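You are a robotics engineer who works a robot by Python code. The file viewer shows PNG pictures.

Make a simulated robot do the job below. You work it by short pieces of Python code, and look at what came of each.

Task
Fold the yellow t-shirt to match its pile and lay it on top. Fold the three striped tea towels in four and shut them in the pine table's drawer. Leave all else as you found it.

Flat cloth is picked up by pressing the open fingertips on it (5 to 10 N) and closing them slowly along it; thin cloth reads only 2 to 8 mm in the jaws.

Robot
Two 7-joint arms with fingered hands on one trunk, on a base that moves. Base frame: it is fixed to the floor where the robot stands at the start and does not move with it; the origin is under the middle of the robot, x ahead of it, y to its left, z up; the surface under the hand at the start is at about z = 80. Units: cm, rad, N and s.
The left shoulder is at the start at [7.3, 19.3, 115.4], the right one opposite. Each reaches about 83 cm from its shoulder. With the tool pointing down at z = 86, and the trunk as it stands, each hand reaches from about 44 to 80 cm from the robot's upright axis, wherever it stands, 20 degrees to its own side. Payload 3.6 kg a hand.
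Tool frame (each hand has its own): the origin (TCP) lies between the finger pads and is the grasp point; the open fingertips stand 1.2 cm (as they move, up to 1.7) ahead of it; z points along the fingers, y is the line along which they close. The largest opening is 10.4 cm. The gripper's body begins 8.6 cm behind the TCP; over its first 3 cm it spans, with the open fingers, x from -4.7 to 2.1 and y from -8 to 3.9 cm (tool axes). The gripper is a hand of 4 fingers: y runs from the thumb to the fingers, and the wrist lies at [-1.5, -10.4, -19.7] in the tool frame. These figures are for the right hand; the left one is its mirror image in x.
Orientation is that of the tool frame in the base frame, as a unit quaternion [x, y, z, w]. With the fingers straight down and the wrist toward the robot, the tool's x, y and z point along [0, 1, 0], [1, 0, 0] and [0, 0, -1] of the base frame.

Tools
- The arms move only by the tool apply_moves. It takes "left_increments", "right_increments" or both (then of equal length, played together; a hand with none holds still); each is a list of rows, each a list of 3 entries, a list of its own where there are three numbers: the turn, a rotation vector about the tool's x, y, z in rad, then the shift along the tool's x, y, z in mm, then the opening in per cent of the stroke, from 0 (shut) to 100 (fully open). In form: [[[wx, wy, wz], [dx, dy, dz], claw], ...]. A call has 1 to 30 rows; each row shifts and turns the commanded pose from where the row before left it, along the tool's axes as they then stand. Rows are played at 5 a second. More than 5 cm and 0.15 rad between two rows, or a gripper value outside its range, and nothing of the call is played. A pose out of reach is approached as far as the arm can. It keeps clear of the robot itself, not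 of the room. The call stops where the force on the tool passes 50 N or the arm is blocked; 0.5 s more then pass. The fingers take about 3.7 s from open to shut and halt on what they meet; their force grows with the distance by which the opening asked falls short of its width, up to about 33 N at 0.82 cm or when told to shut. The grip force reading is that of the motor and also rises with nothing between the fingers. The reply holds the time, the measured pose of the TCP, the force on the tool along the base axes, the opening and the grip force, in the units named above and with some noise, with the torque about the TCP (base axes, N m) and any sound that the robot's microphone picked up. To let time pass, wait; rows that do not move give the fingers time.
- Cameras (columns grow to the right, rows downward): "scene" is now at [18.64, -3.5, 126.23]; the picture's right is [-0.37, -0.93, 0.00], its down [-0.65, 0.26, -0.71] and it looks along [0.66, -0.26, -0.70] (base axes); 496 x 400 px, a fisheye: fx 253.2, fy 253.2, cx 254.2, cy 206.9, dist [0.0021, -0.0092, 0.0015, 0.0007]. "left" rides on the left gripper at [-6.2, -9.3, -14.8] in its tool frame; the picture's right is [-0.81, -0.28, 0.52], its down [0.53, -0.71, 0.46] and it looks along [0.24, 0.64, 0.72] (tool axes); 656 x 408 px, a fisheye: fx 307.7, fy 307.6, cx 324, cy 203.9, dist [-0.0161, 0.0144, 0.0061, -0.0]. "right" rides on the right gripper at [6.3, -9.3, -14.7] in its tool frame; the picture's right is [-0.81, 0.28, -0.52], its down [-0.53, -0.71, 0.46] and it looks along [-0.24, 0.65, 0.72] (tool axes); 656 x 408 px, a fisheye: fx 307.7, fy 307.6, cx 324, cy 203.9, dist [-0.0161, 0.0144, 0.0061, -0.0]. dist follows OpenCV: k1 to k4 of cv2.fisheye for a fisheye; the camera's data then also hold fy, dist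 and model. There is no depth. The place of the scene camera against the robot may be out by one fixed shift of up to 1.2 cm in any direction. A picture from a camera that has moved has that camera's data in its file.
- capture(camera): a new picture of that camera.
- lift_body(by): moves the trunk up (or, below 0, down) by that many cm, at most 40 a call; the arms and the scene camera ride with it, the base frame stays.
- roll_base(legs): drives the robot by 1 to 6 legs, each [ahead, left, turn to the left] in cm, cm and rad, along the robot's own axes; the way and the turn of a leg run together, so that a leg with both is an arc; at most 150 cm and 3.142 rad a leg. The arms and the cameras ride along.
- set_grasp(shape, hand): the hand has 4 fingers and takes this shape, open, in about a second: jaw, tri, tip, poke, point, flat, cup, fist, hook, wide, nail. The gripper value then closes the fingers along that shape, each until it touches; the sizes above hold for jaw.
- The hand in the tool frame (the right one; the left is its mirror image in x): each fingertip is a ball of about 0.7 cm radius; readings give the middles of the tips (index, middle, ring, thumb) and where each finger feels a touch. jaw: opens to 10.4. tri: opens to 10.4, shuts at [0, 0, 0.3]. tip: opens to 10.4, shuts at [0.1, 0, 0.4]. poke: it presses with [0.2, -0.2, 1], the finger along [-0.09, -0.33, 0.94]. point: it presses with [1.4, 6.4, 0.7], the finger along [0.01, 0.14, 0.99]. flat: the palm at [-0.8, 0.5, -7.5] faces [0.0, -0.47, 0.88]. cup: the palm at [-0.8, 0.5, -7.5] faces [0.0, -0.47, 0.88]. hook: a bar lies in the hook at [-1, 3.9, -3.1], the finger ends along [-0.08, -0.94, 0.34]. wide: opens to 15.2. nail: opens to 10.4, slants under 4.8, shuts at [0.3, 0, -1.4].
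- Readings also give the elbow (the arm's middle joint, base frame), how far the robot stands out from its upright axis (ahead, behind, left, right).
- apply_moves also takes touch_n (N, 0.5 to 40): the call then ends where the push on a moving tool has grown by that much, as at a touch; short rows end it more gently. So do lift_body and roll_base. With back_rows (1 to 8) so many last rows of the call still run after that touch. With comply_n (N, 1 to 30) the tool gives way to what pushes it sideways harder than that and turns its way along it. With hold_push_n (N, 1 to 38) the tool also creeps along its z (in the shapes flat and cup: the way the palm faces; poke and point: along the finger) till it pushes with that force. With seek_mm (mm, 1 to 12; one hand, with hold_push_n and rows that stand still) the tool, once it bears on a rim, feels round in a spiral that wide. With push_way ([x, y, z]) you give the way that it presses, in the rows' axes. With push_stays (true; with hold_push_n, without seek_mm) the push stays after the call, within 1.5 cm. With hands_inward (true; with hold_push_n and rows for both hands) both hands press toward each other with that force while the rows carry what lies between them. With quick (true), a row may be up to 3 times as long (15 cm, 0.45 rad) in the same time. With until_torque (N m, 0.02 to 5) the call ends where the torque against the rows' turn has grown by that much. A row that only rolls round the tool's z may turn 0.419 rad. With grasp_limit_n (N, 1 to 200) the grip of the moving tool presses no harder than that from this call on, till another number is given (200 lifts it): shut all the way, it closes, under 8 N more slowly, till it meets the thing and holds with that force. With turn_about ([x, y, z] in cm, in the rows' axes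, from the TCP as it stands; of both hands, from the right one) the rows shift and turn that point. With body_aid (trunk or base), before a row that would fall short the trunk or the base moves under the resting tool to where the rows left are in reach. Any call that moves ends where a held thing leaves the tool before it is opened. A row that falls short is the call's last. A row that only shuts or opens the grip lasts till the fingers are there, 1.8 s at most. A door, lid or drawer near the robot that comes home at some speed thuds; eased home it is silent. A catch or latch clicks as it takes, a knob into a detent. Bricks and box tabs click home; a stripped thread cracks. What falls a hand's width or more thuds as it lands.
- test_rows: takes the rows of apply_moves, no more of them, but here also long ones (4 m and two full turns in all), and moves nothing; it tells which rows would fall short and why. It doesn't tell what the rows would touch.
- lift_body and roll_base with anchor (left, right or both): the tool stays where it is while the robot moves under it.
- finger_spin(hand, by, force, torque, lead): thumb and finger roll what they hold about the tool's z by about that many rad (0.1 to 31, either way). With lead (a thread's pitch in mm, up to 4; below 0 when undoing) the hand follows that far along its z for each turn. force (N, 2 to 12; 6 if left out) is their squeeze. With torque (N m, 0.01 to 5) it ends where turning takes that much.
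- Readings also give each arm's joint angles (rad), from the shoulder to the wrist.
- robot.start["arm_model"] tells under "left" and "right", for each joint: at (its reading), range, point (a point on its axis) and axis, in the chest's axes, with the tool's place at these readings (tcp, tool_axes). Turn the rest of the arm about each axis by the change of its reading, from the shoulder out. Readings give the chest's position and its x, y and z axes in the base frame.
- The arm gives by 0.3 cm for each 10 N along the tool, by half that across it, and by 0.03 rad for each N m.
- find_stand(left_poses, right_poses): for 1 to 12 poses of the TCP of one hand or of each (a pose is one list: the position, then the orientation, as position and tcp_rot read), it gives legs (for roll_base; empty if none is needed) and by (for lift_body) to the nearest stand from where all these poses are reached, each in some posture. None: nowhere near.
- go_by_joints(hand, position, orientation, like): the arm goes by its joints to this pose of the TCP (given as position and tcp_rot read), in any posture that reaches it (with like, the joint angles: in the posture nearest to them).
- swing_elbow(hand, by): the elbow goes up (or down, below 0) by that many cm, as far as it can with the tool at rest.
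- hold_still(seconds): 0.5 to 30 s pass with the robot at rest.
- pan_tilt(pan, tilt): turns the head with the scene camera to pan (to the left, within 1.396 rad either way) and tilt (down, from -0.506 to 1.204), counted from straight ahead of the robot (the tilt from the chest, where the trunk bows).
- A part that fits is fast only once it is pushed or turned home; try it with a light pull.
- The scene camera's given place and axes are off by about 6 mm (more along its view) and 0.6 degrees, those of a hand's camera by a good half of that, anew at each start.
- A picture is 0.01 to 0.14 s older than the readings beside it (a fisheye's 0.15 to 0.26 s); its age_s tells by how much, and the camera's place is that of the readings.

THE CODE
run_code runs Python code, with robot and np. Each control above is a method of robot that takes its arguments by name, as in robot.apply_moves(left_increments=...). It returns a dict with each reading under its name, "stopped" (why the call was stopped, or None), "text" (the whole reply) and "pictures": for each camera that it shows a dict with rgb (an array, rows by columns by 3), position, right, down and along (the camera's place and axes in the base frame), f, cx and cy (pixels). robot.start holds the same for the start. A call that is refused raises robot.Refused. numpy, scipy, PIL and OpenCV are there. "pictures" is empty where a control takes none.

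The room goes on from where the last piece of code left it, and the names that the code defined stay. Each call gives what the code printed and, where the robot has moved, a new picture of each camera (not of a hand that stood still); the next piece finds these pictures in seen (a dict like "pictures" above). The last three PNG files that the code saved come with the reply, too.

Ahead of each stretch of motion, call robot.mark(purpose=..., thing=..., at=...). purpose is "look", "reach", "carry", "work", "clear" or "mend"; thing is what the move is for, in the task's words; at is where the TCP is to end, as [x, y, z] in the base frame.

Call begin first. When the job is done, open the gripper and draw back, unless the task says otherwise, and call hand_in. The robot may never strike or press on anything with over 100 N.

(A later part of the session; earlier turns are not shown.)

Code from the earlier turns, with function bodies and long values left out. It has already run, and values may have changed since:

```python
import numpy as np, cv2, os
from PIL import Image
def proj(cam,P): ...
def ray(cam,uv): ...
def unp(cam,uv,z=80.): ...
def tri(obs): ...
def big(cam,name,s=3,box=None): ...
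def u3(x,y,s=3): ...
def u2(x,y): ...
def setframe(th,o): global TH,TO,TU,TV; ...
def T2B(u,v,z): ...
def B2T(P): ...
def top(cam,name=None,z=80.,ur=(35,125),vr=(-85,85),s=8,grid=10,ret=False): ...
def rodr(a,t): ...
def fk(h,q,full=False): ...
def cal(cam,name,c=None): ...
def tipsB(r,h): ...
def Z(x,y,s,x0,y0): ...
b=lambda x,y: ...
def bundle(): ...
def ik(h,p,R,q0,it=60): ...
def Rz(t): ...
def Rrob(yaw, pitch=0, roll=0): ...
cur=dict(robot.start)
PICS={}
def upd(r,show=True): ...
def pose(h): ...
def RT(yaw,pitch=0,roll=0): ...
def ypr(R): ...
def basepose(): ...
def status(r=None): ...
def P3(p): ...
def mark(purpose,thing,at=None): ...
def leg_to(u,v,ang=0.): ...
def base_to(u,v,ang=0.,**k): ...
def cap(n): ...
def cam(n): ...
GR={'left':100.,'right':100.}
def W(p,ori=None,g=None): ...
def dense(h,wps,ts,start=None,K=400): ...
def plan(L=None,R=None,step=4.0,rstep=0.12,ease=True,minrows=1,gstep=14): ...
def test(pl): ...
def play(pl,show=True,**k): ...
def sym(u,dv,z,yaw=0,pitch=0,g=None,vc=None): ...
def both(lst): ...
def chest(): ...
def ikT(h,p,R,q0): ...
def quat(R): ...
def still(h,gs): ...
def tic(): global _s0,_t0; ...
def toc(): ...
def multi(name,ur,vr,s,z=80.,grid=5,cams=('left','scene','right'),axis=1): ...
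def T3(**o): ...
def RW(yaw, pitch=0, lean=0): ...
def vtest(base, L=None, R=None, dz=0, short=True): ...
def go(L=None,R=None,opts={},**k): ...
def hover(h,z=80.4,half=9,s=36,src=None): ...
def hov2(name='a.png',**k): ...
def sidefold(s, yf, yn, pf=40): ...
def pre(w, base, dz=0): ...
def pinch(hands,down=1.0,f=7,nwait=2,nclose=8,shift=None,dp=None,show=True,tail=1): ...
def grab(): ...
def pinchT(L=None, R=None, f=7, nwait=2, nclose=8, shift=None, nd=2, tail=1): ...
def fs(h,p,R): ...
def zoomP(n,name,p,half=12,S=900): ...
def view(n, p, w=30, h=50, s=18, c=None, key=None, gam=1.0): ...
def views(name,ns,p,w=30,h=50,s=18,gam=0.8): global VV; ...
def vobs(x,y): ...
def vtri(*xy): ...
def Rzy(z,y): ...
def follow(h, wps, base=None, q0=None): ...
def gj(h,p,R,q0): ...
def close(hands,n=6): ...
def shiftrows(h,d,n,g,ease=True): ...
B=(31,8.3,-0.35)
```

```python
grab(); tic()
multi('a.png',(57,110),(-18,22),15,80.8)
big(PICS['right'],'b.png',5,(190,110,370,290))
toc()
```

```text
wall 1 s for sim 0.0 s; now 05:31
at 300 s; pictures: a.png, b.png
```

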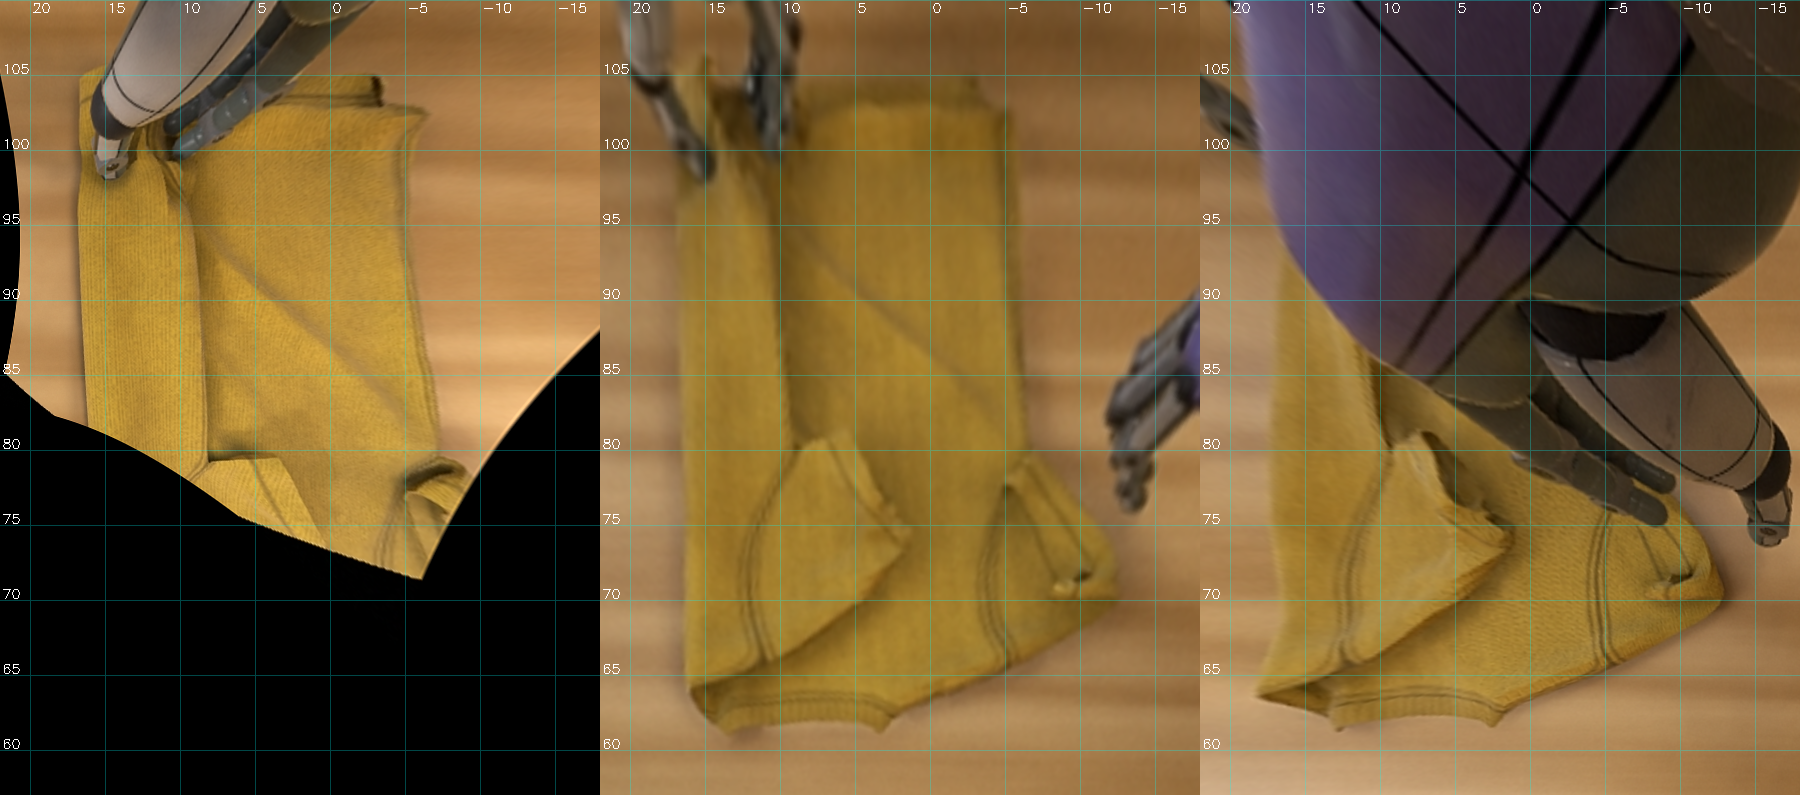

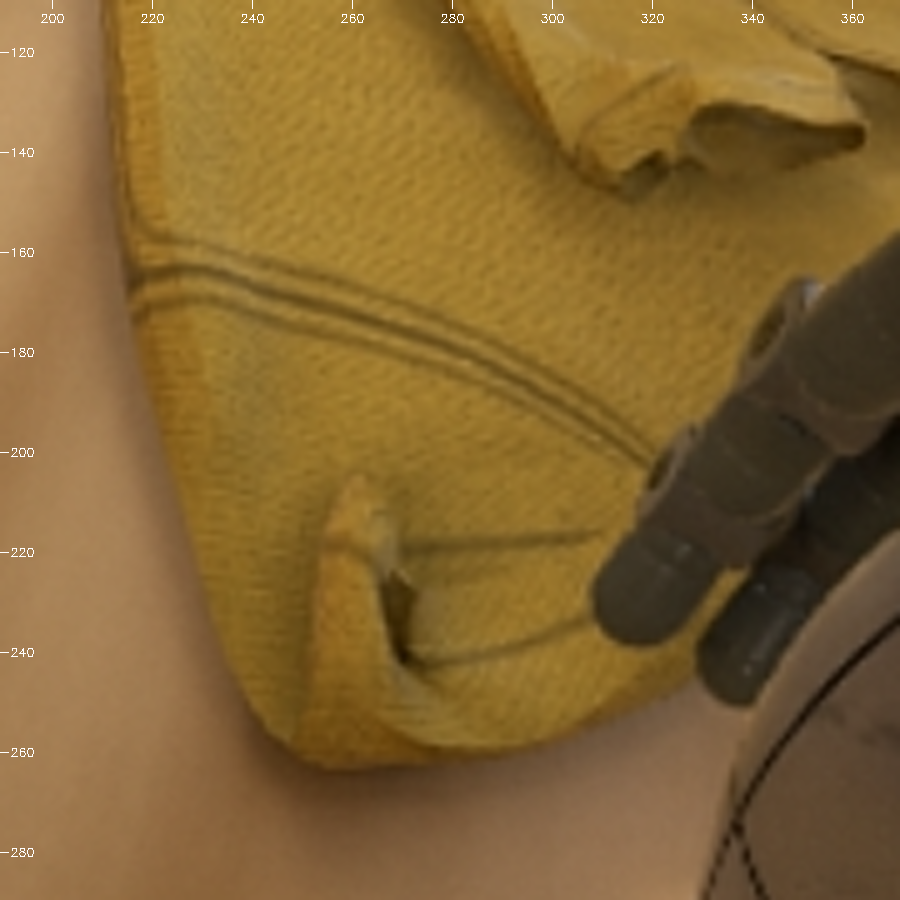

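```python
tic()
mark('reach','yellow t-shirt',(72.8,-9.6,82))
go(L=[W((99,10.5,85),RT(-68,3),30),W((98.3,0,86),RT(-68,3),30),W((98,-4,83.2),RT(-68,3),30)],R=[W((72.6,-13,86.8),RT(75,1),40),W((72.7,-10.5,85.5),RT(75,3),40),W((72.8,-9.7,83.4),RT(76,3),40)],step=3.2)
pinchT(L=((98,-4,81.8),None),R=((72.8,-9.7,82.0),None),shift={'left':-1.0,'right':1.6},nd=2,nwait=2)
toc()
```

```text
L [98.  -4.1 83.1] ypr [-68.   3.  -0.] w 3.16 gf 0.0 F [-0.3  0.1  0.5] q [1.85, 0.56, -1.59, 1.06, 1.76, -0.7, -0.46] elb [ 75.  27. 109.]
  R [72.8 -9.6 83.3] ypr [76.  3.  0.] w 4.21 gf 0.0 F [-0.5 -0.1  0.1] q [1.7, 0.67, -1.47, 1.73, 1.75, -0.95, -0.82] elb [ 48. -37. 106.]
  base [30.629  8.347 -0.363] t 301.6 chest [ 36.1   6.2 116.3]
  L [97.8 -3.3 81.1] ypr [-68.   3.   0.] w 0.85 gf 11.9 F [ 1.  -1.5  8.3] q [1.8, 0.57, -1.57, 1.06, 1.76, -0.67, -0.5] elb [ 75.  27. 108.]
  R [73.3 -8.2 81.1] ypr [76.  3. -0.] w 1.48 gf 12.1 F [-1.2 -1.6  7.4] q [1.66, 0.62, -1.48, 1.68, 1.71, -0.92, -0.82] elb [ 48. -36. 104.]
  base [30.629  8.347 -0.363] t 304.7 chest [ 36.    6.2 116.3]
left_increments [[-0.65, 1.03, 0.4], [1.08, 0.9, 0.31], [2.77, 0.64, -0.06], [-0.09, -0.51, 0.03]]
right_increments [[0.63, 1.01, 0.18], [-1.15, 1.09, 0.11], [-2.81, 1.0, -0.04], [0.09, -0.75, 0.05]]
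wall 153 s for sim 5.1 s; now 05:34
at 305 s; pictures: scene, right, left
```

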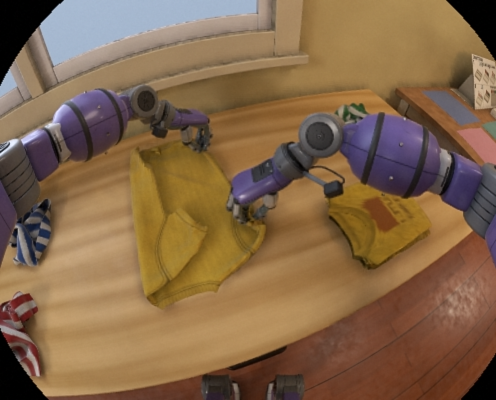

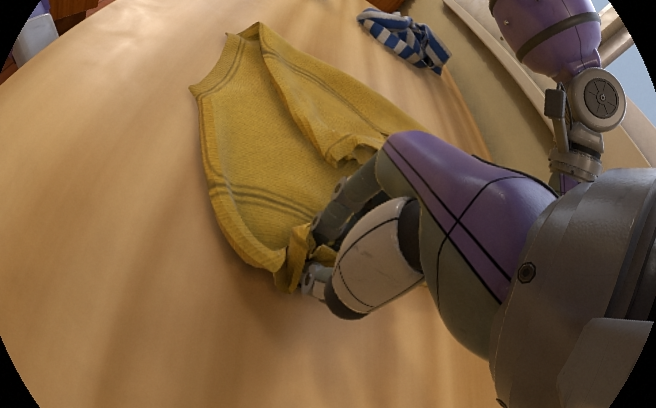

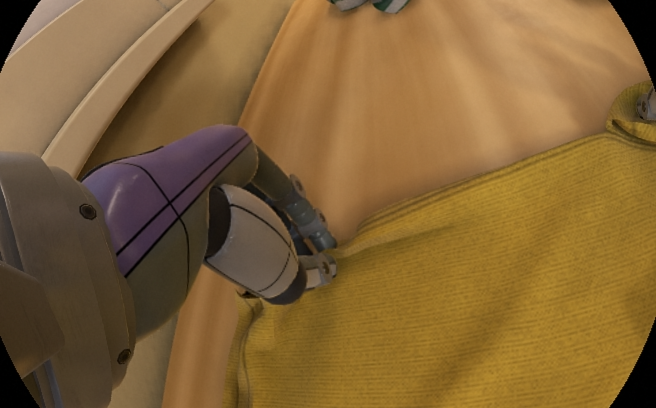

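```python
tic()
mark('work','yellow t-shirt',(73.2,6.2,83.5))
go(R=[W((73.2,-6.1,85.3),RT(78,0)),W((73.2,-1,87.5),RT(80,-8)),W((73.2,3.4,86.1),RT(83,-18)),W((73.2,6.2,83.7),RT(85,-25))],
   L=[W((97.8,-2.3,83.1),RT(-70,10)),W((97.9,-0.2,84.2),RT(-73,22)),W((98,1.9,83.8),RT(-76,33)),W((98,3.7,82.9),RT(-78,38))],step=2.0,rstep=0.1)
toc()
```

```text
L [98.   3.9 82.5] ypr [-78.  38.   0.] w 0.48 gf 11.6 F [-0.5 -0.2  1.3] q [1.3, 0.72, -0.84, 0.97, 2.4, -0.87, -1.61] elb [69. 34. 99.]
  R [73.2  6.3 83.2] ypr [ 85. -25.   0.] w 1.04 gf 12.2 F [-0.2 -0.3  0.3] q [1.91, -0.02, -1.68, 1.48, 1.48, -1.25, -0.34] elb [ 61. -20. 110.]
  base [30.632  8.337 -0.363] t 307.5 chest [ 36.2   6.2 116.2]
wall 115 s for sim 2.8 s; now 05:36
at 308 s; pictures: scene, right, left
```

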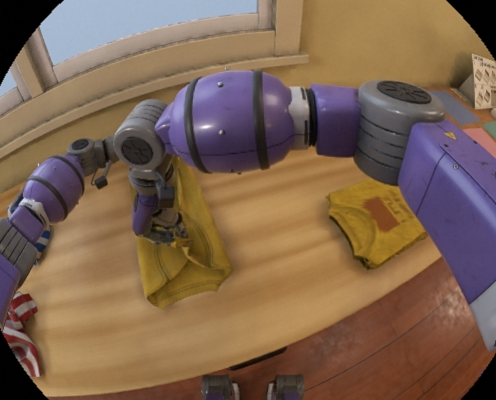

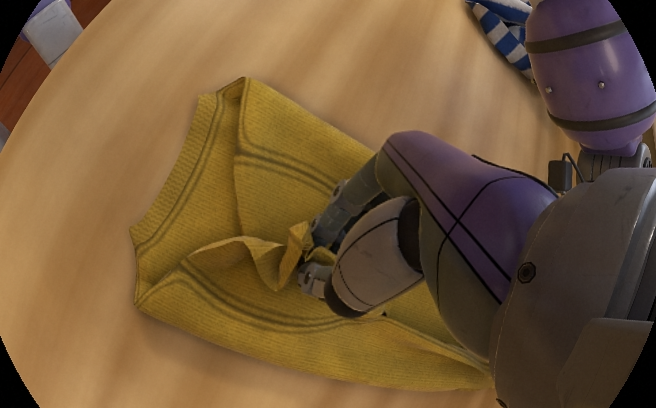

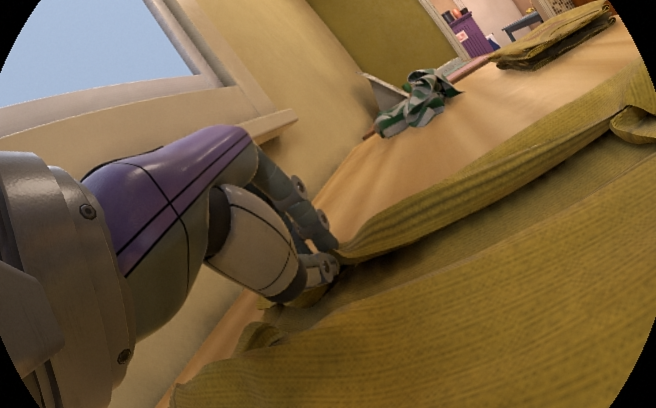

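```python
grab(); tic()
multi('a.png',(57,110),(-14,22),16,80.8,cams=('scene','right'))
toc()
```

```text
wall 0 s for sim 0.0 s; now 05:36
at 308 s; pictures: a.png
```

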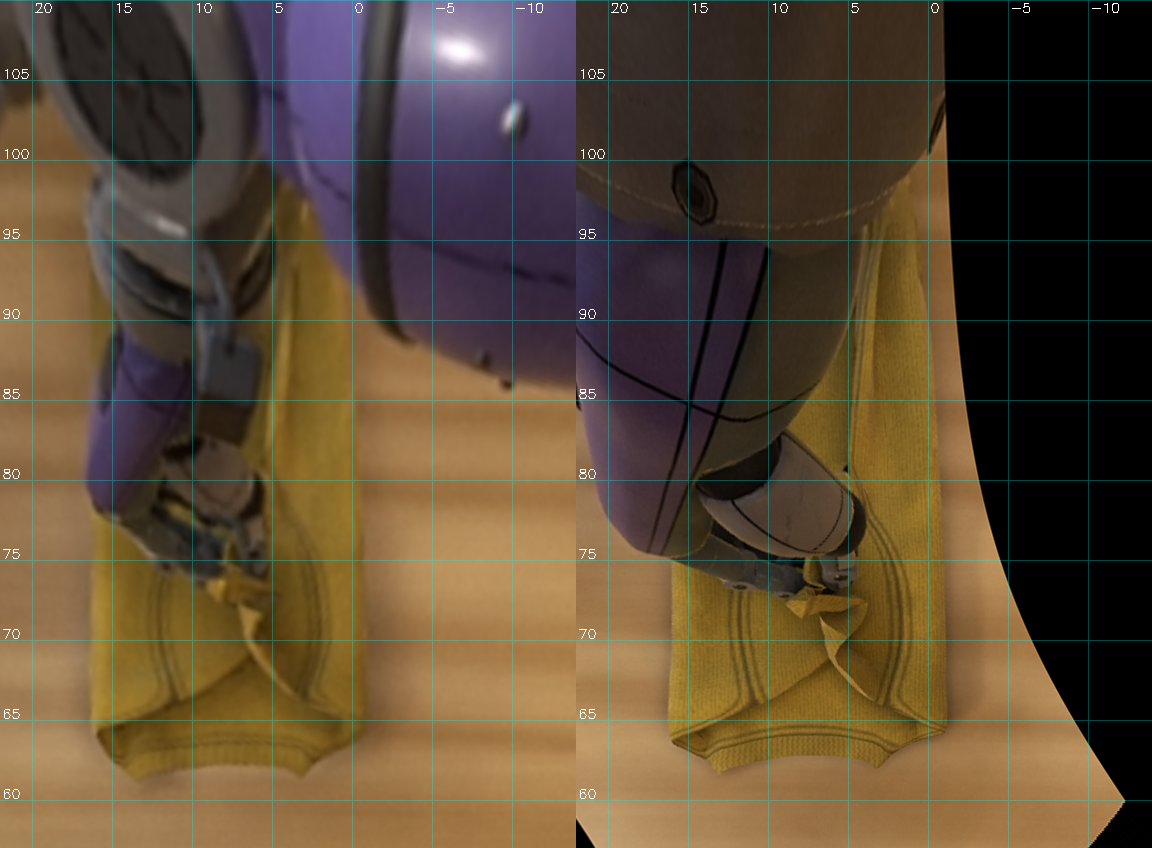

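```python
tic()
mark('clear','yellow t-shirt',(72.5,9,88))
go(R=[W((73.2,5.8,83.6),RT(85,-18),14),W((73.0,5.4,84.3),RT(84,0),38),W((72.8,6,84.0),RT(83,15),44),W((72.8,12,83.7),RT(82,15),42),W((72.8,17.3,83.6),RT(80,15),40),W((72.6,16,88),RT(62,8),50),W((72.4,9,89),RT(20,2),80)],
   L=[W((98,3.5,82.6),RT(-78,36),10),W((98,3.8,82.5),RT(-77,30),20),W((98,6,82.6),RT(-76,20),24),W((98,9,83.0),RT(-76,12),26),W((97.5,10.5,85.5),RT(-78,6),40),W((96,9.5,88),RT(-84,3),70),W((94.6,8,88),RT(-90,2),100)],step=2.4,rstep=0.13,gstep=8)
toc()
```

```text
L [94.6  8.  87.9] ypr [-90.   2.  -0.] w 9.87 gf 0.0 F [-0.2  0.3  0.2] q [1.78, 0.85, -1.32, 1.23, 1.94, -1.1, -1.0] elb [ 73.  36. 109.]
  R [72.4  9.  89. ] ypr [20.  2. -0.] w 8.6 gf 0.1 F [-0.4 -0.3  0.1] q [1.65, 0.14, -1.45, 2.05, 0.6, -1.49, 1.08] elb [ 57. -24. 103.]
  base [30.629  8.347 -0.363] t 313.3 chest [ 36.1   6.2 116.3]
wall 130 s for sim 5.8 s; now 05:40
at 313 s; pictures: scene, right, left
```

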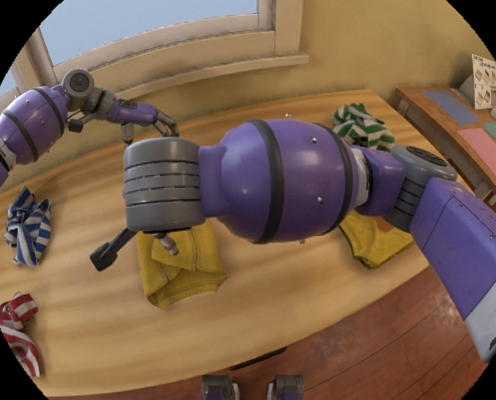

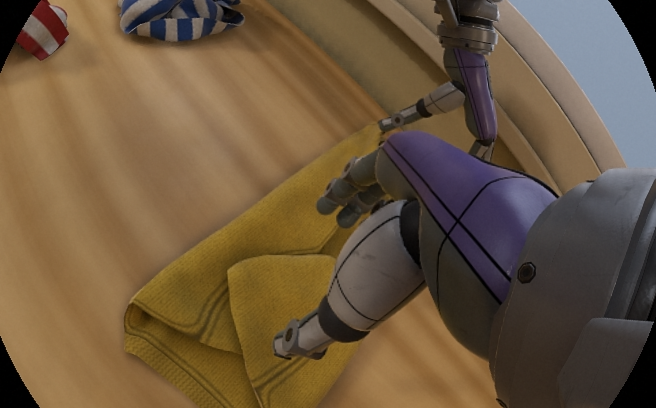

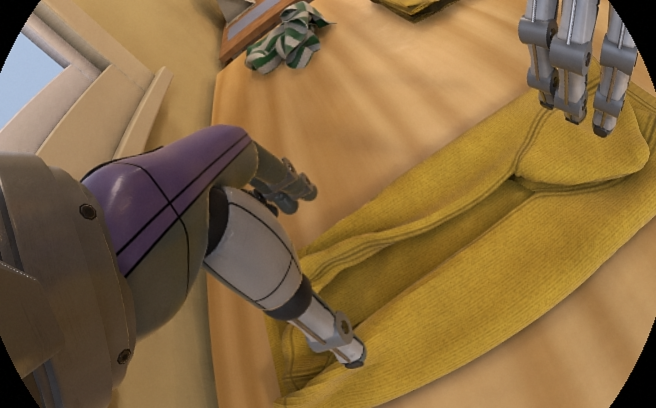

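```python
grab(); tic()
multi('a.png',(57,110),(-8,24),17,81)
top(cam('scene'),'b.png',83.2,(48,85),(-52,-14),22,5)
toc()
```

```text
wall 1 s for sim 0.0 s; now 05:40
at 313 s; pictures: a.png, b.png
```

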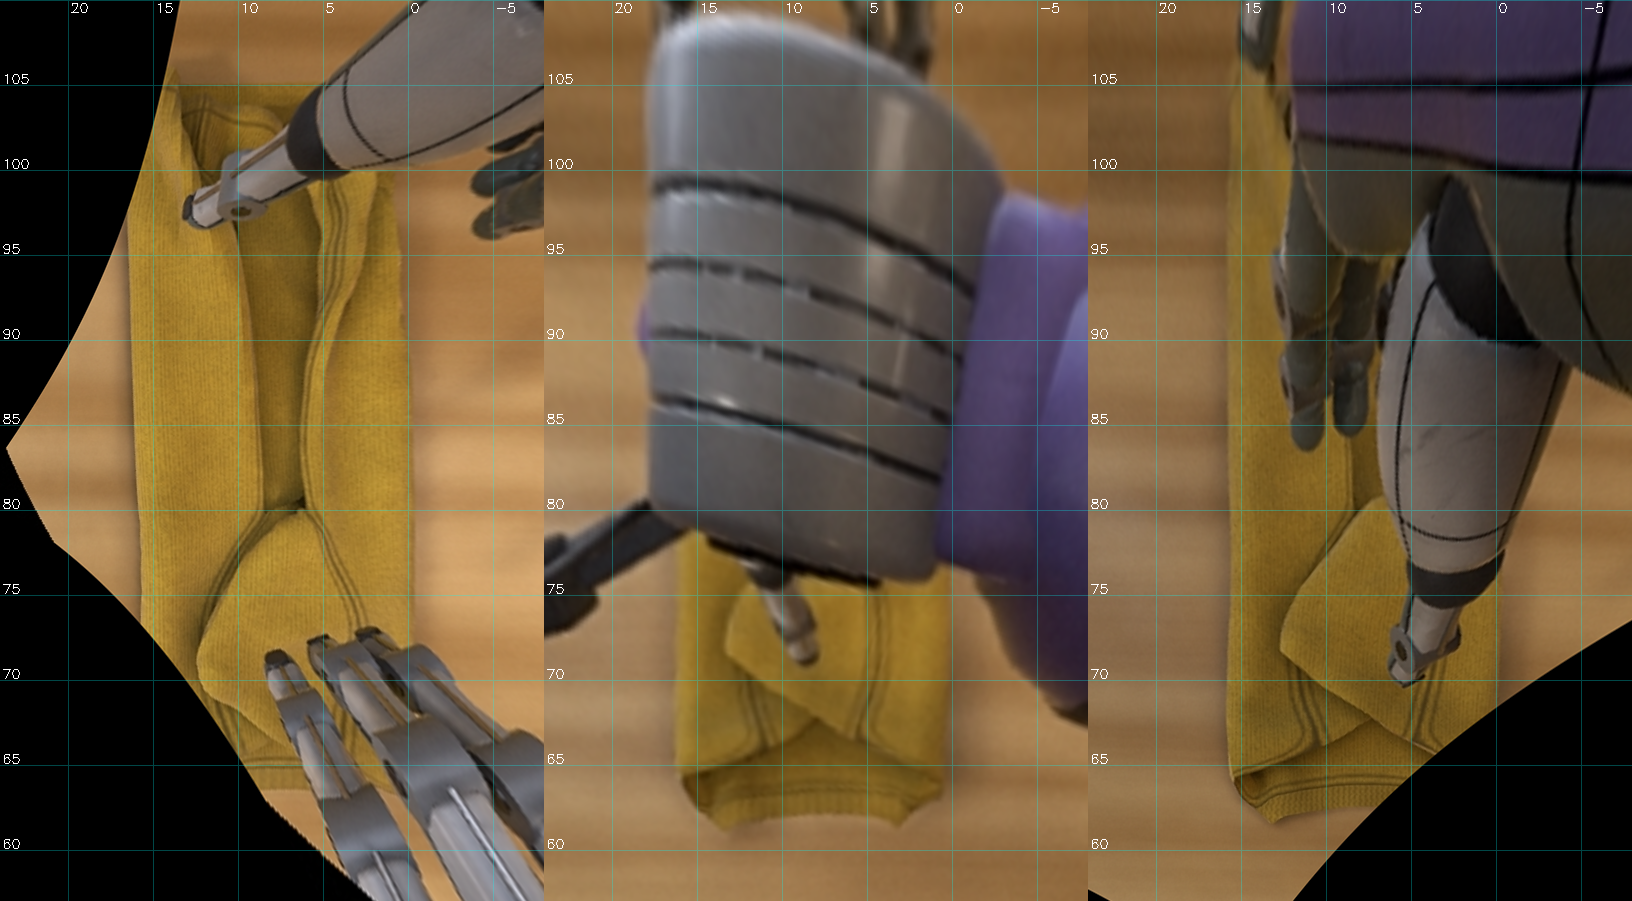

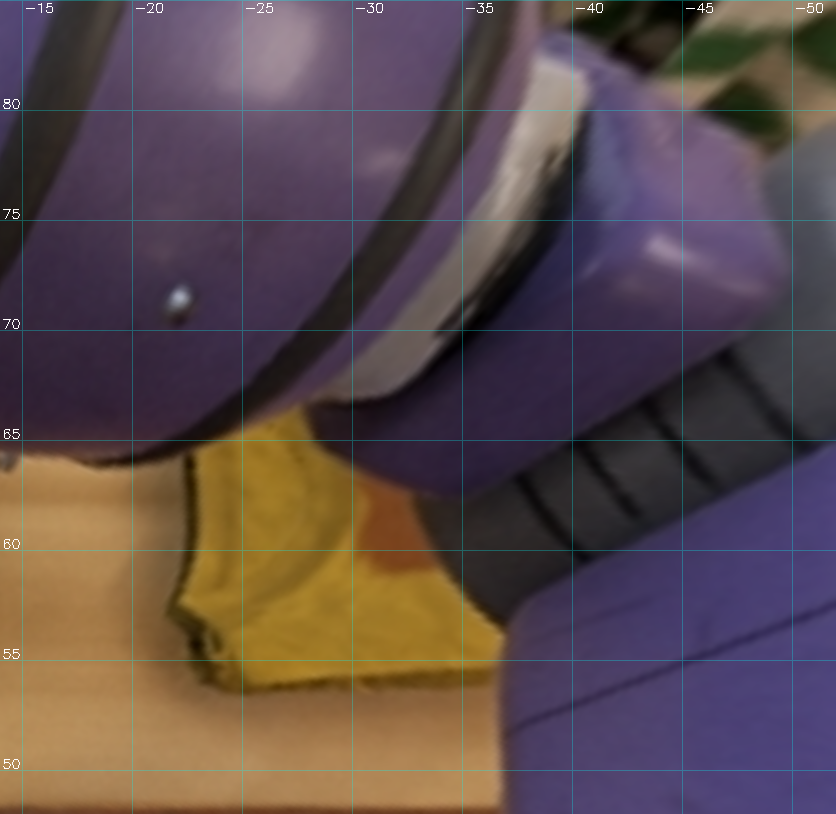

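```python
tic()
mark('reach','yellow t-shirt',(72.4,8.1,82.2))
go(L=[W((94.4,8.4,85),RT(-90,2),92),W((94.4,8.4,82.3),RT(-90,2),90)],R=[W((72.4,8.3,87),RT(-20,2),85),W((72.4,8.1,83.0),RT(-28,2),85)],step=3,rstep=0.14)
r=play({'left_increments':[[[0,0,0],[0,0,4],90]]+[[[0,0,0],[0,0,0],90]]*3,'right_increments':[[[0,0,0],[0,0,6],85]]+[[[0,0,0],[0,0,0],85]]*3},hold_push_n=5)
toc()
```

```text
L [94.4  8.4 82.4] ypr [-90.   2.  -0.] w 9.3 gf 0.1 F [-0.4  0.3  0.3] q [1.68, 0.83, -1.32, 1.18, 1.94, -1.02, -1.08] elb [ 72.  36. 107.]
  R [72.4  8.1 83. ] ypr [-28.   2.  -0.] w 9.0 gf 0.0 F [-0.4 -0.1  0.5] q [1.6, -0.09, -1.64, 1.82, 0.46, -1.92, 1.87] elb [ 58. -17. 101.]
  base [30.629  8.347 -0.363] t 315.2 chest [ 36.1   6.2 116.3]
  L [94.4  8.3 81.5] ypr [-90.   2.   0.] w 9.25 gf 0.1 F [-0.1  0.3  3.7] q [1.66, 0.82, -1.32, 1.16, 1.93, -1.01, -1.09] elb [ 72.  35. 106.]
  R [72.4  8.1 81.8] ypr [-28.   2.  -0.] w 9.02 gf 6.9 F [-0.3 -0.   1.7] q [1.59, -0.09, -1.66, 1.8, 0.44, -1.9, 1.87] elb [ 58. -17. 100.]
  base [30.629  8.347 -0.363] t 316.6 chest [ 36.1   6.2 116.3]
wall 73 s for sim 3.3 s; now 05:42
at 317 s; pictures: scene, right, left
```

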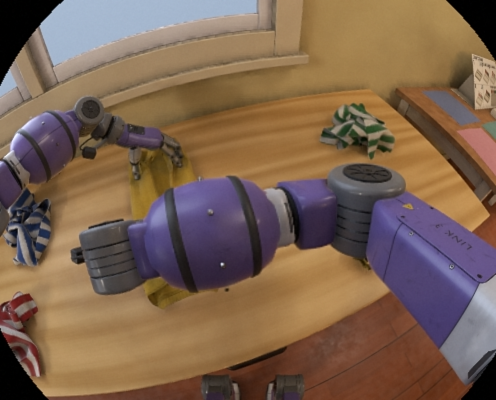

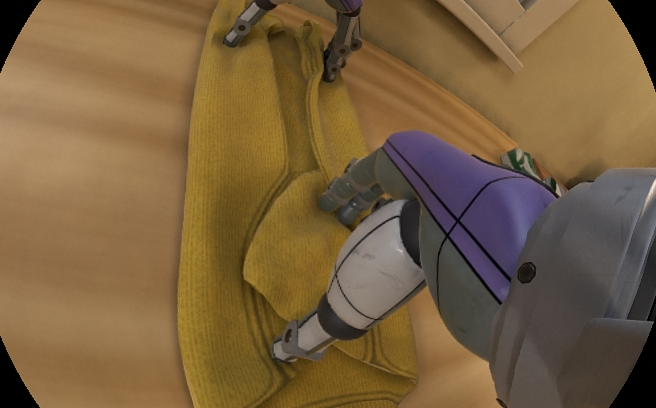

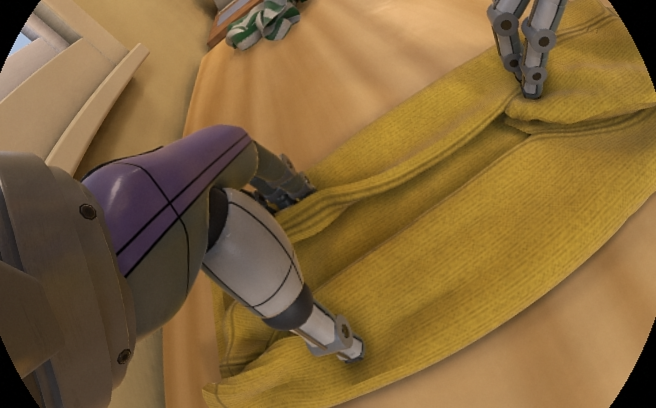

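```python
tic()
def rigid(h,c0,c1,ang,n=6,g=None):
    p,R=pose(h); p=B2T(p); out=[]
    for t in np.linspace(0,1,n+1)[1:]:
        M=Rz(np.radians(ang)*t); c=np.array(c0,float)+(np.array(c1,float)-np.array(c0,float))*t
        q=M@(p-np.array([c0[0],c0[1],0]))+np.array([c[0],c[1],0]); out.append(W(q,M@R,g))
    return out
mark('work','yellow t-shirt',(77,-7.8,81.7))
r=go(L=rigid('left',(83.4,8.2),(77,3.2),89.5),R=rigid('right',(83.4,8.2),(77,3.2),89.5),opts=dict(hold_push_n=5),rstep=0.1,step=2.5)
toc()
```

```text
L [77.1 14.3 81.5] ypr [-1.  1. -0.] w 9.45 gf 0.1 F [1.5 0.8 6.4] q [1.29, 1.13, -1.31, 2.41, 0.34, -1.53, 1.65] elb [ 65.  45. 105.]
  R [77.  -7.7 81.6] ypr [62.  2. -0.] w 7.21 gf 0.2 F [-1.9  0.7  5.4] q [1.97, 0.55, -1.88, 1.66, 1.77, -0.57, -0.52] elb [ 52. -35. 111.]
  base [30.629  8.347 -0.363] t 321.3 chest [ 36.1   6.3 116.3]
wall 225 s for sim 4.7 s; now 05:46
at 322 s; pictures: scene, right, left
```

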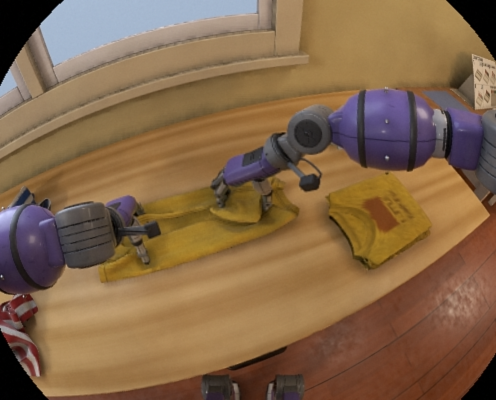

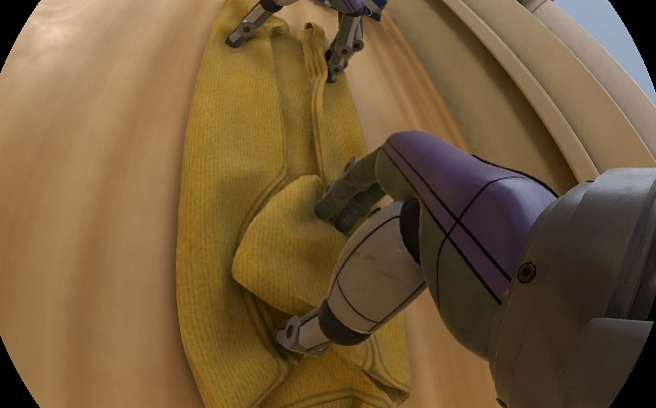

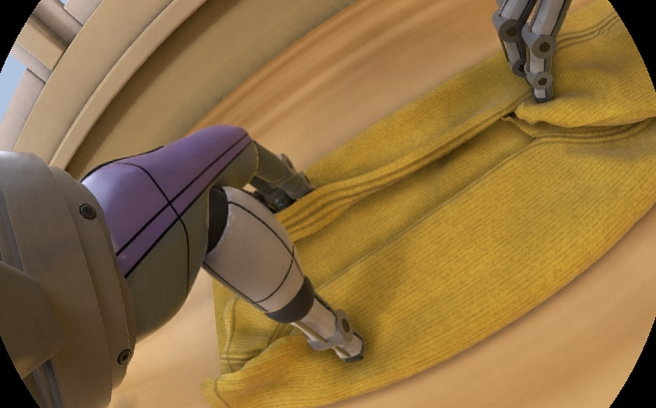

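```python
grab(); tic()
print(GR)
a=top(cam('scene'),None,81,(50,92),(-50,30),17,5,True); b=top(cam('scene'),None,83.2,(50,78),(-50,30),17,5,True)
Image.fromarray(np.concatenate([a,b],0)).save('a.png')
toc()
```

```text
{'left': 90.0, 'right': 85.0}
wall 1 s for sim 0.0 s; now 05:46
at 322 s; pictures: a.png
```

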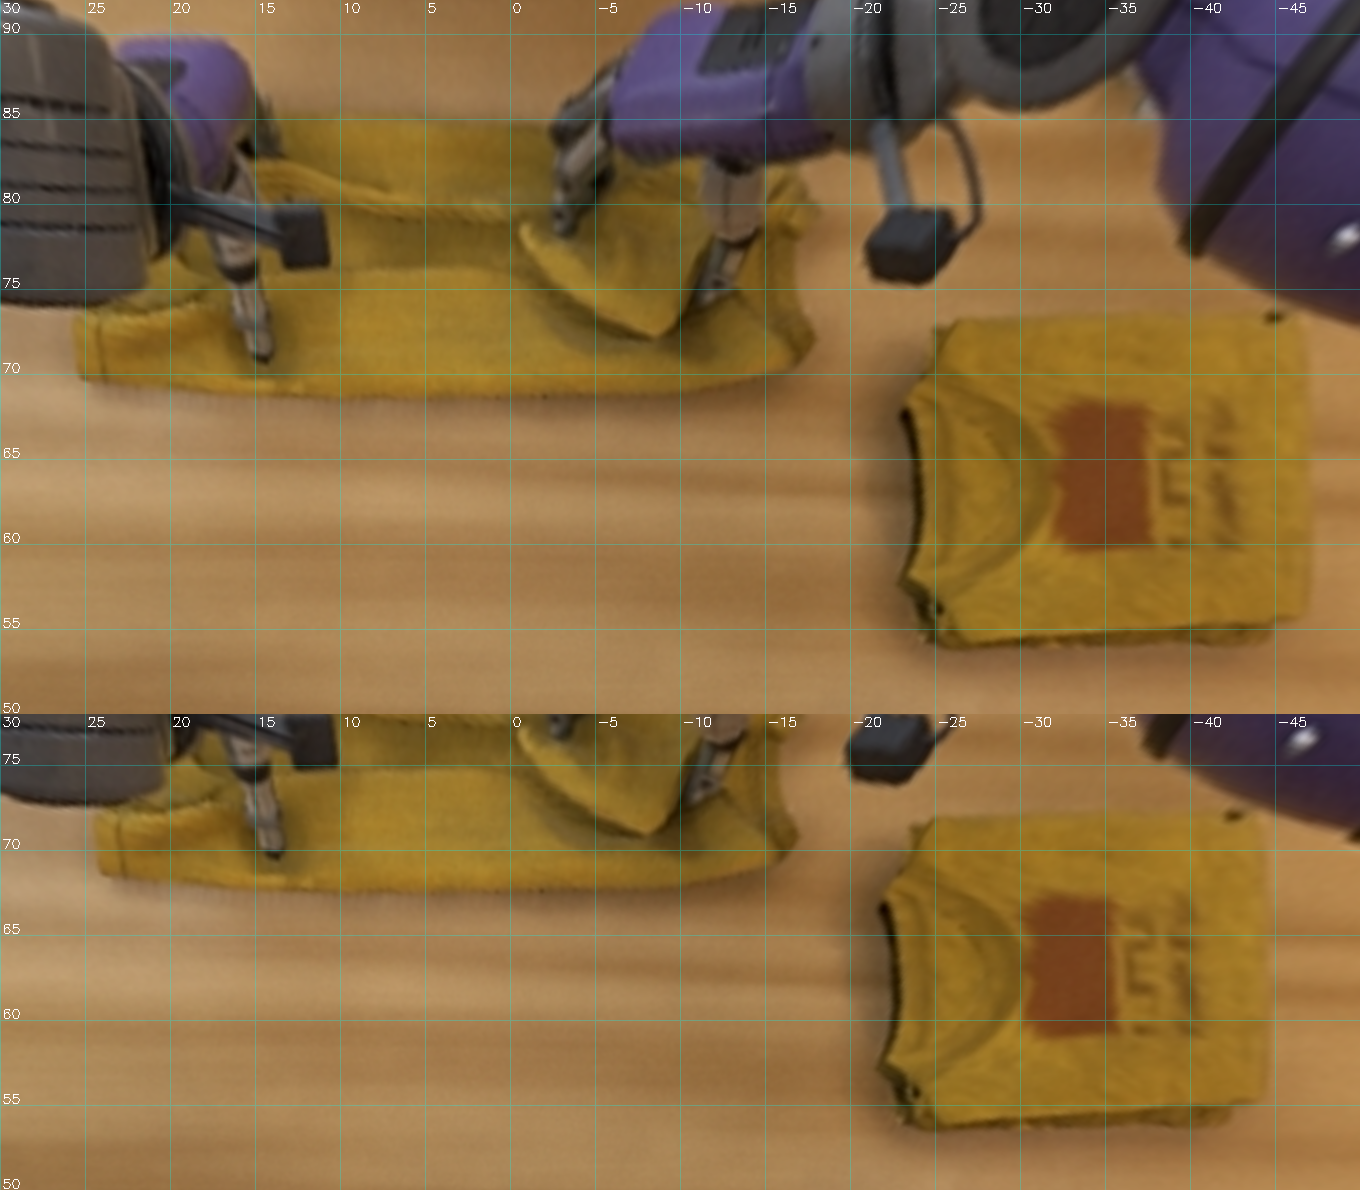

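```python
tic()
mark('work','yellow t-shirt',(63.3,-7.2,81.6))
u0,v0,a0=basepose()
base_to(u0-13.7,v0+0.5,a0)
toc()
```

```text
L [63.5 14.8 81.4] ypr [-0.  2. -0.] w 9.2 gf 0.1 F [-1.3 -0.5  5.4] q [1.28, 1.12, -1.32, 2.41, 0.33, -1.55, 1.66] elb [ 52.  45. 104.]
  R [63.7 -7.2 81.6] ypr [62.  2. -0.] w 6.85 gf 0.3 F [-0.3  0.1  4.9] q [1.97, 0.55, -1.88, 1.66, 1.77, -0.57, -0.51] elb [ 39. -35. 111.]
  base [17.582  8.672 -0.368] t 323.6 chest [ 22.7   6.7 116.3]
wall 79 s for sim 2.3 s; now 05:48
at 324 s; pictures: scene, right, left
```

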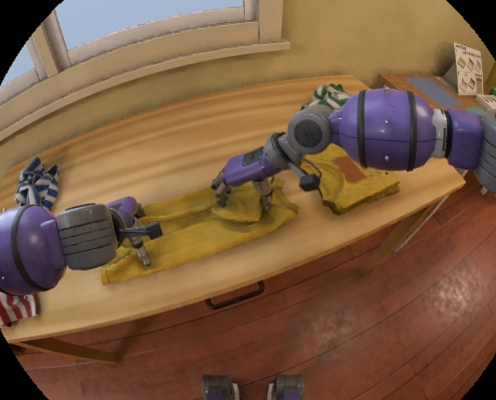

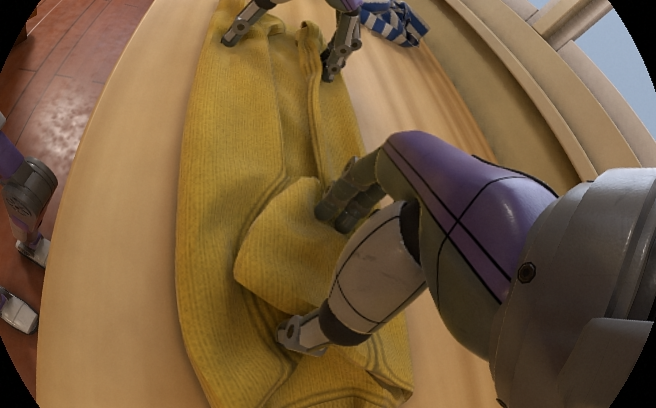

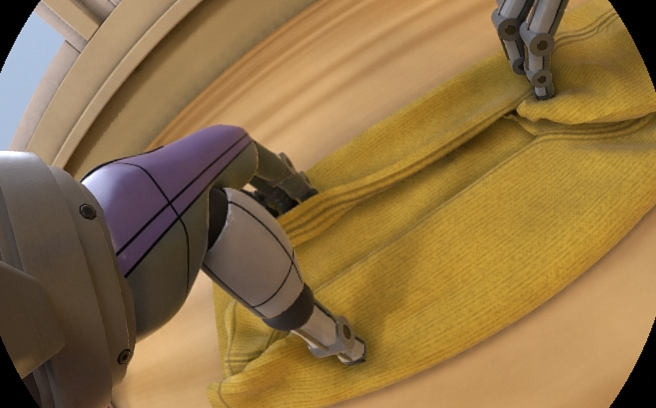

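```python
grab(); tic()
u0,v0,a0=basepose()
def LR(v,z,yl=-78,pl=3,yr=80,pr=3,g=None,uc=63.2,du=5.8):
    return W((uc+du-0.3,v,z),RT(yl,pl),g),W((uc-du-0.3,v,z),RT(yr,pr),g)
w=both([LR(-10,88),LR(-16,81.3),LR(-20,92)])
print(vtest((u0,v0,a0),**w))
for B in [(17.5,-22,a0),(15,-22,a0),(17.5,-27,a0),(17.5,-20,-0.5)]:
    w=both([LR(-50,95),LR(-58,100),LR(-46,105,pl=5,pr=0),LR(-34,96,pl=20,pr=-12),LR(-23,86.5,pl=35,pr=-25)])
    print(B,vtest(B,**w))
toc()
```

```text
every row is in reach
(17.5, -22, -0.368) every row is in reach
(15, -22, -0.368) every row is in reach
(17.5, -27, -0.368) every row is in reach
(17.5, -20, -0.5) every row is in reach
wall 1 s for sim 0.0 s; now 05:48
at 324 s; pictures: scene
```

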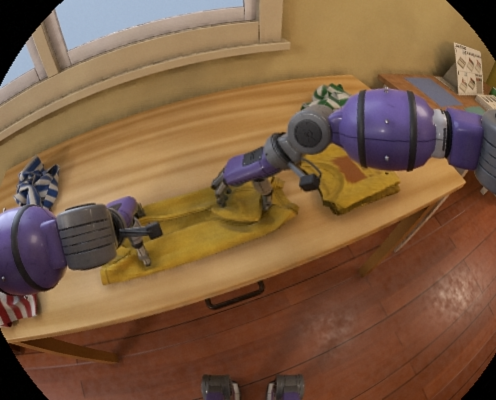

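```python
tic()
mark('reach','yellow t-shirt',(63,-14,87))
go(L=[W((63.7,14.5,85),RT(-4,2),86),W((67,5,89.5),RT(-40,3),60),W((69,-11,88),RT(-76,3),36)],R=[W((63.7,-7.3,85),RT(63,2),82),W((60,-12,88),RT(72,3),60),W((57.2,-15,87),RT(80,3),36)],step=3.6,rstep=0.14,gstep=7)
toc()
```

```text
L [ 69. -11.  88.] ypr [-76.   3.  -0.] w 3.57 gf 0.1 F [-0.1  0.2  0.2] q [1.71, 0.58, -1.32, 1.69, 1.19, -0.96, 0.12] elb [ 61.  29. 106.]
  R [ 57.2 -14.9  87. ] ypr [80.  3.  0.] w 3.65 gf 0.1 F [-0.3 -0.1  0. ] q [1.97, 0.83, -1.7, 1.76, 2.07, -0.95, -1.07] elb [ 32. -40. 112.]
  base [17.569  8.678 -0.368] t 326.6 chest [ 22.8   6.8 116.2]
wall 41 s for sim 3.0 s; now 05:49
at 327 s; pictures: scene, right, left
```

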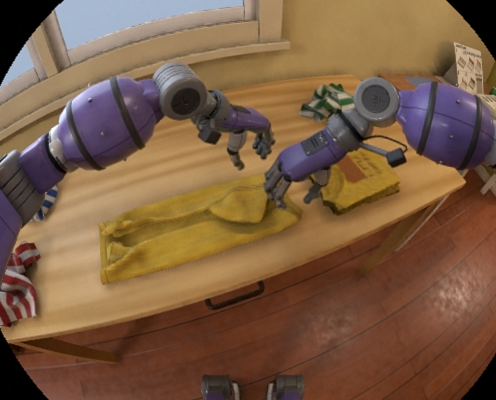

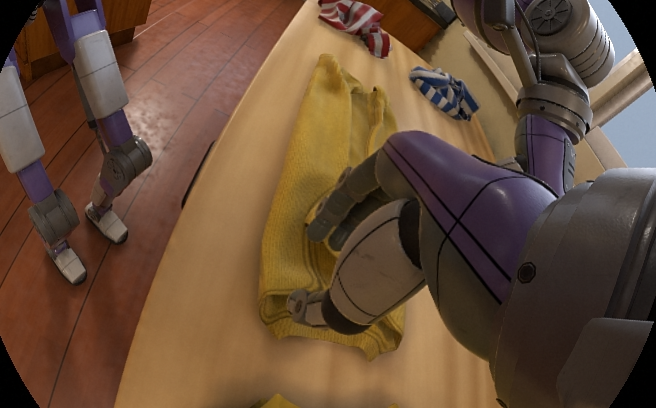

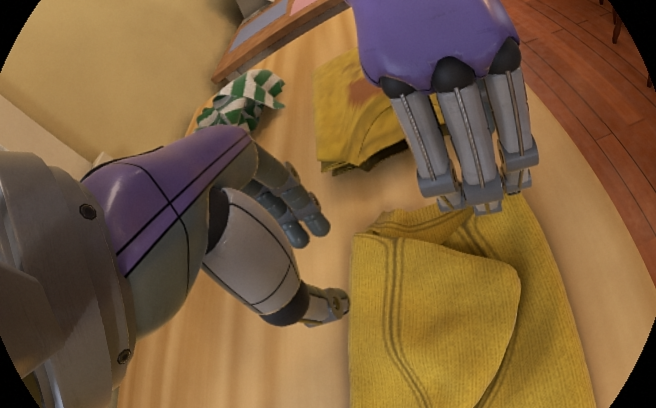

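```python
grab(); tic()
multi('a.png',(50,77),(-28,30),16,80.8,axis=0)
hov2('b.png',z=80.8)
toc()
```

```text
Traceback (most recent call last):
  File "code149", line 3, in <module>
    hov2('b.png',z=80.8)
    ~~~~^^^^^^^^^^^^^^^^
  File "code33", line 8, in hov2
    def hov2(name='a.png',**k): Image.fromarray(np.concatenate([hover('left',**k),hover('right',**k)],1)).save(name)
                                                ~~~~~~~~~~~~~~^^^^^^^^^^^^^^^^^^^^^^^^^^^^^^^^^^^^^^^^^^
ValueError: all the input array dimensions except for the concatenation axis must match exactly, but along dimension 0, the array at index 0 has size 648 and the array at index 1 has size 647
at 327 s; pictures: a.png
```

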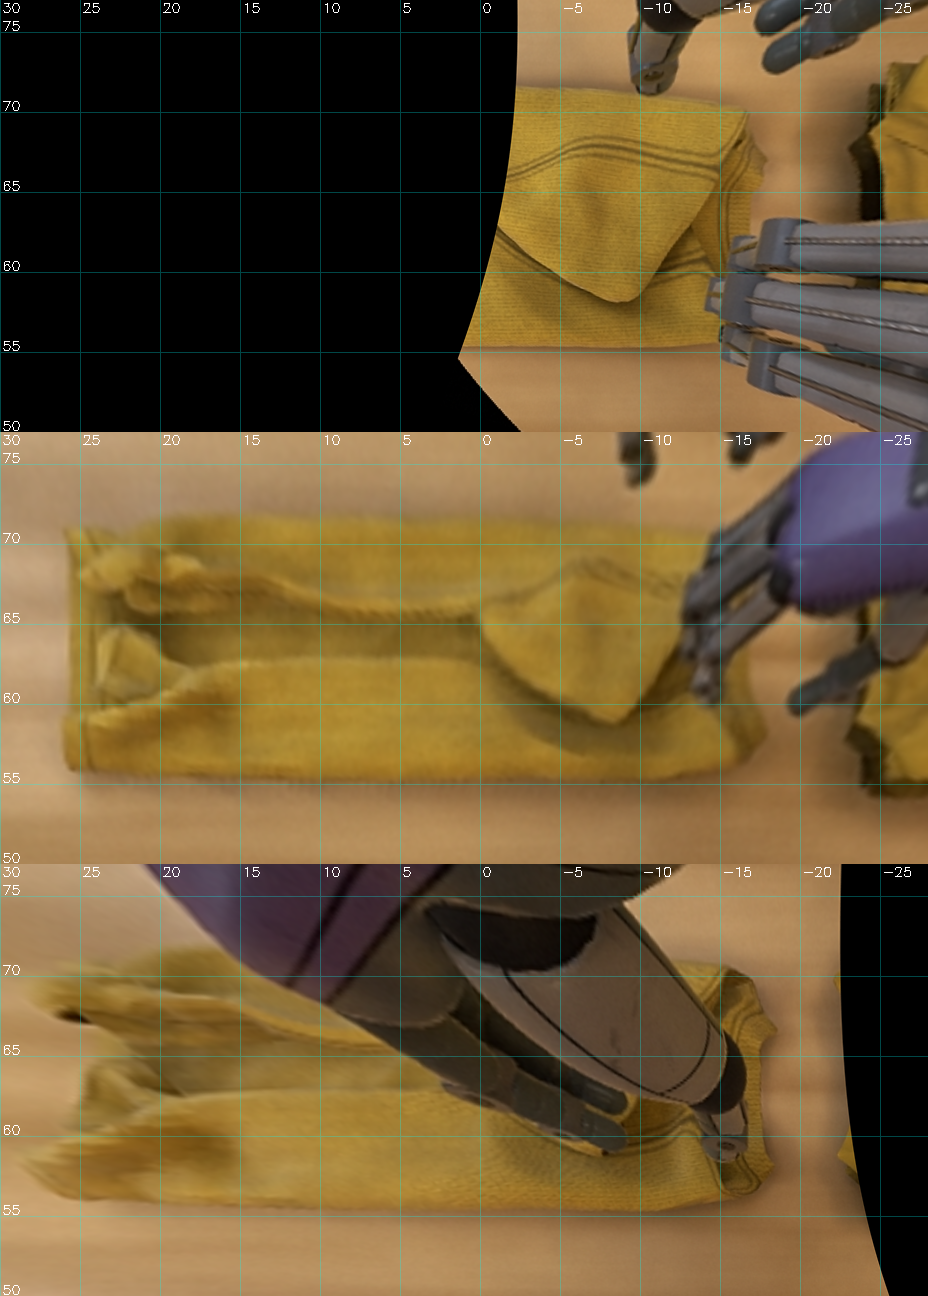

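```python
tic()
mark('reach','yellow t-shirt',(57.8,-16.5,81.8))
go(L=[W((68.6,-15,86.5),RT(-78,3),31),W((68.4,-16.2,83.4),RT(-78,3),31)],R=[W((57.6,-16.2,85.8),RT(80,3),31),W((57.8,-16.5,83.4),RT(80,3),31)],step=2.6)
pinchT(L=((68.4,-16.2,81.8),None),R=((57.8,-16.5,81.8),None),shift={'left':-0.6,'right':0.6},nd=2,nwait=2)
toc()
```

```text
L [ 68.5 -16.2  83.3] ypr [-78.   3.   0.] w 3.28 gf 0.0 F [-0.1  0.2  0.4] q [1.65, 0.4, -1.35, 1.49, 1.13, -0.88, 0.06] elb [ 60.  23. 103.]
  R [ 57.8 -16.6  83.4] ypr [80.  3. -0.] w 3.35 gf 0.1 F [-0.5 -0.3  0.2] q [1.9, 0.81, -1.72, 1.66, 2.08, -0.92, -1.19] elb [ 32. -39. 111.]
  base [17.573  8.669 -0.368] t 328.1 chest [ 22.8   6.8 116.3]
  L [ 68.2 -15.8  81.2] ypr [-78.   4.   0.] w 0.91 gf 11.7 F [-0.2 -0.1  7.9] q [1.61, 0.41, -1.36, 1.48, 1.1, -0.84, 0.05] elb [ 60.  24. 102.]
  R [ 58.  -15.8  81.3] ypr [80.  3. -0.] w 0.64 gf 11.9 F [ 1.  -1.   7.4] q [1.85, 0.78, -1.72, 1.64, 2.05, -0.89, -1.2] elb [ 32. -39. 109.]
  base [17.573  8.669 -0.368] t 333.2 chest [ 22.7   6.8 116.3]
left_increments [[-0.71, 1.03, 0.27], [1.1, 1.13, 0.25], [2.86, 0.84, 0.03], [-0.06, -0.33, 0.03]]
right_increments [[0.56, 0.92, 0.29], [-1.06, 0.84, 0.33], [-2.71, 0.55, 0.06], [-0.03, -0.5, 0.09]]
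wall 196 s for sim 6.6 s; now 05:53
at 333 s; pictures: scene, right, left
```

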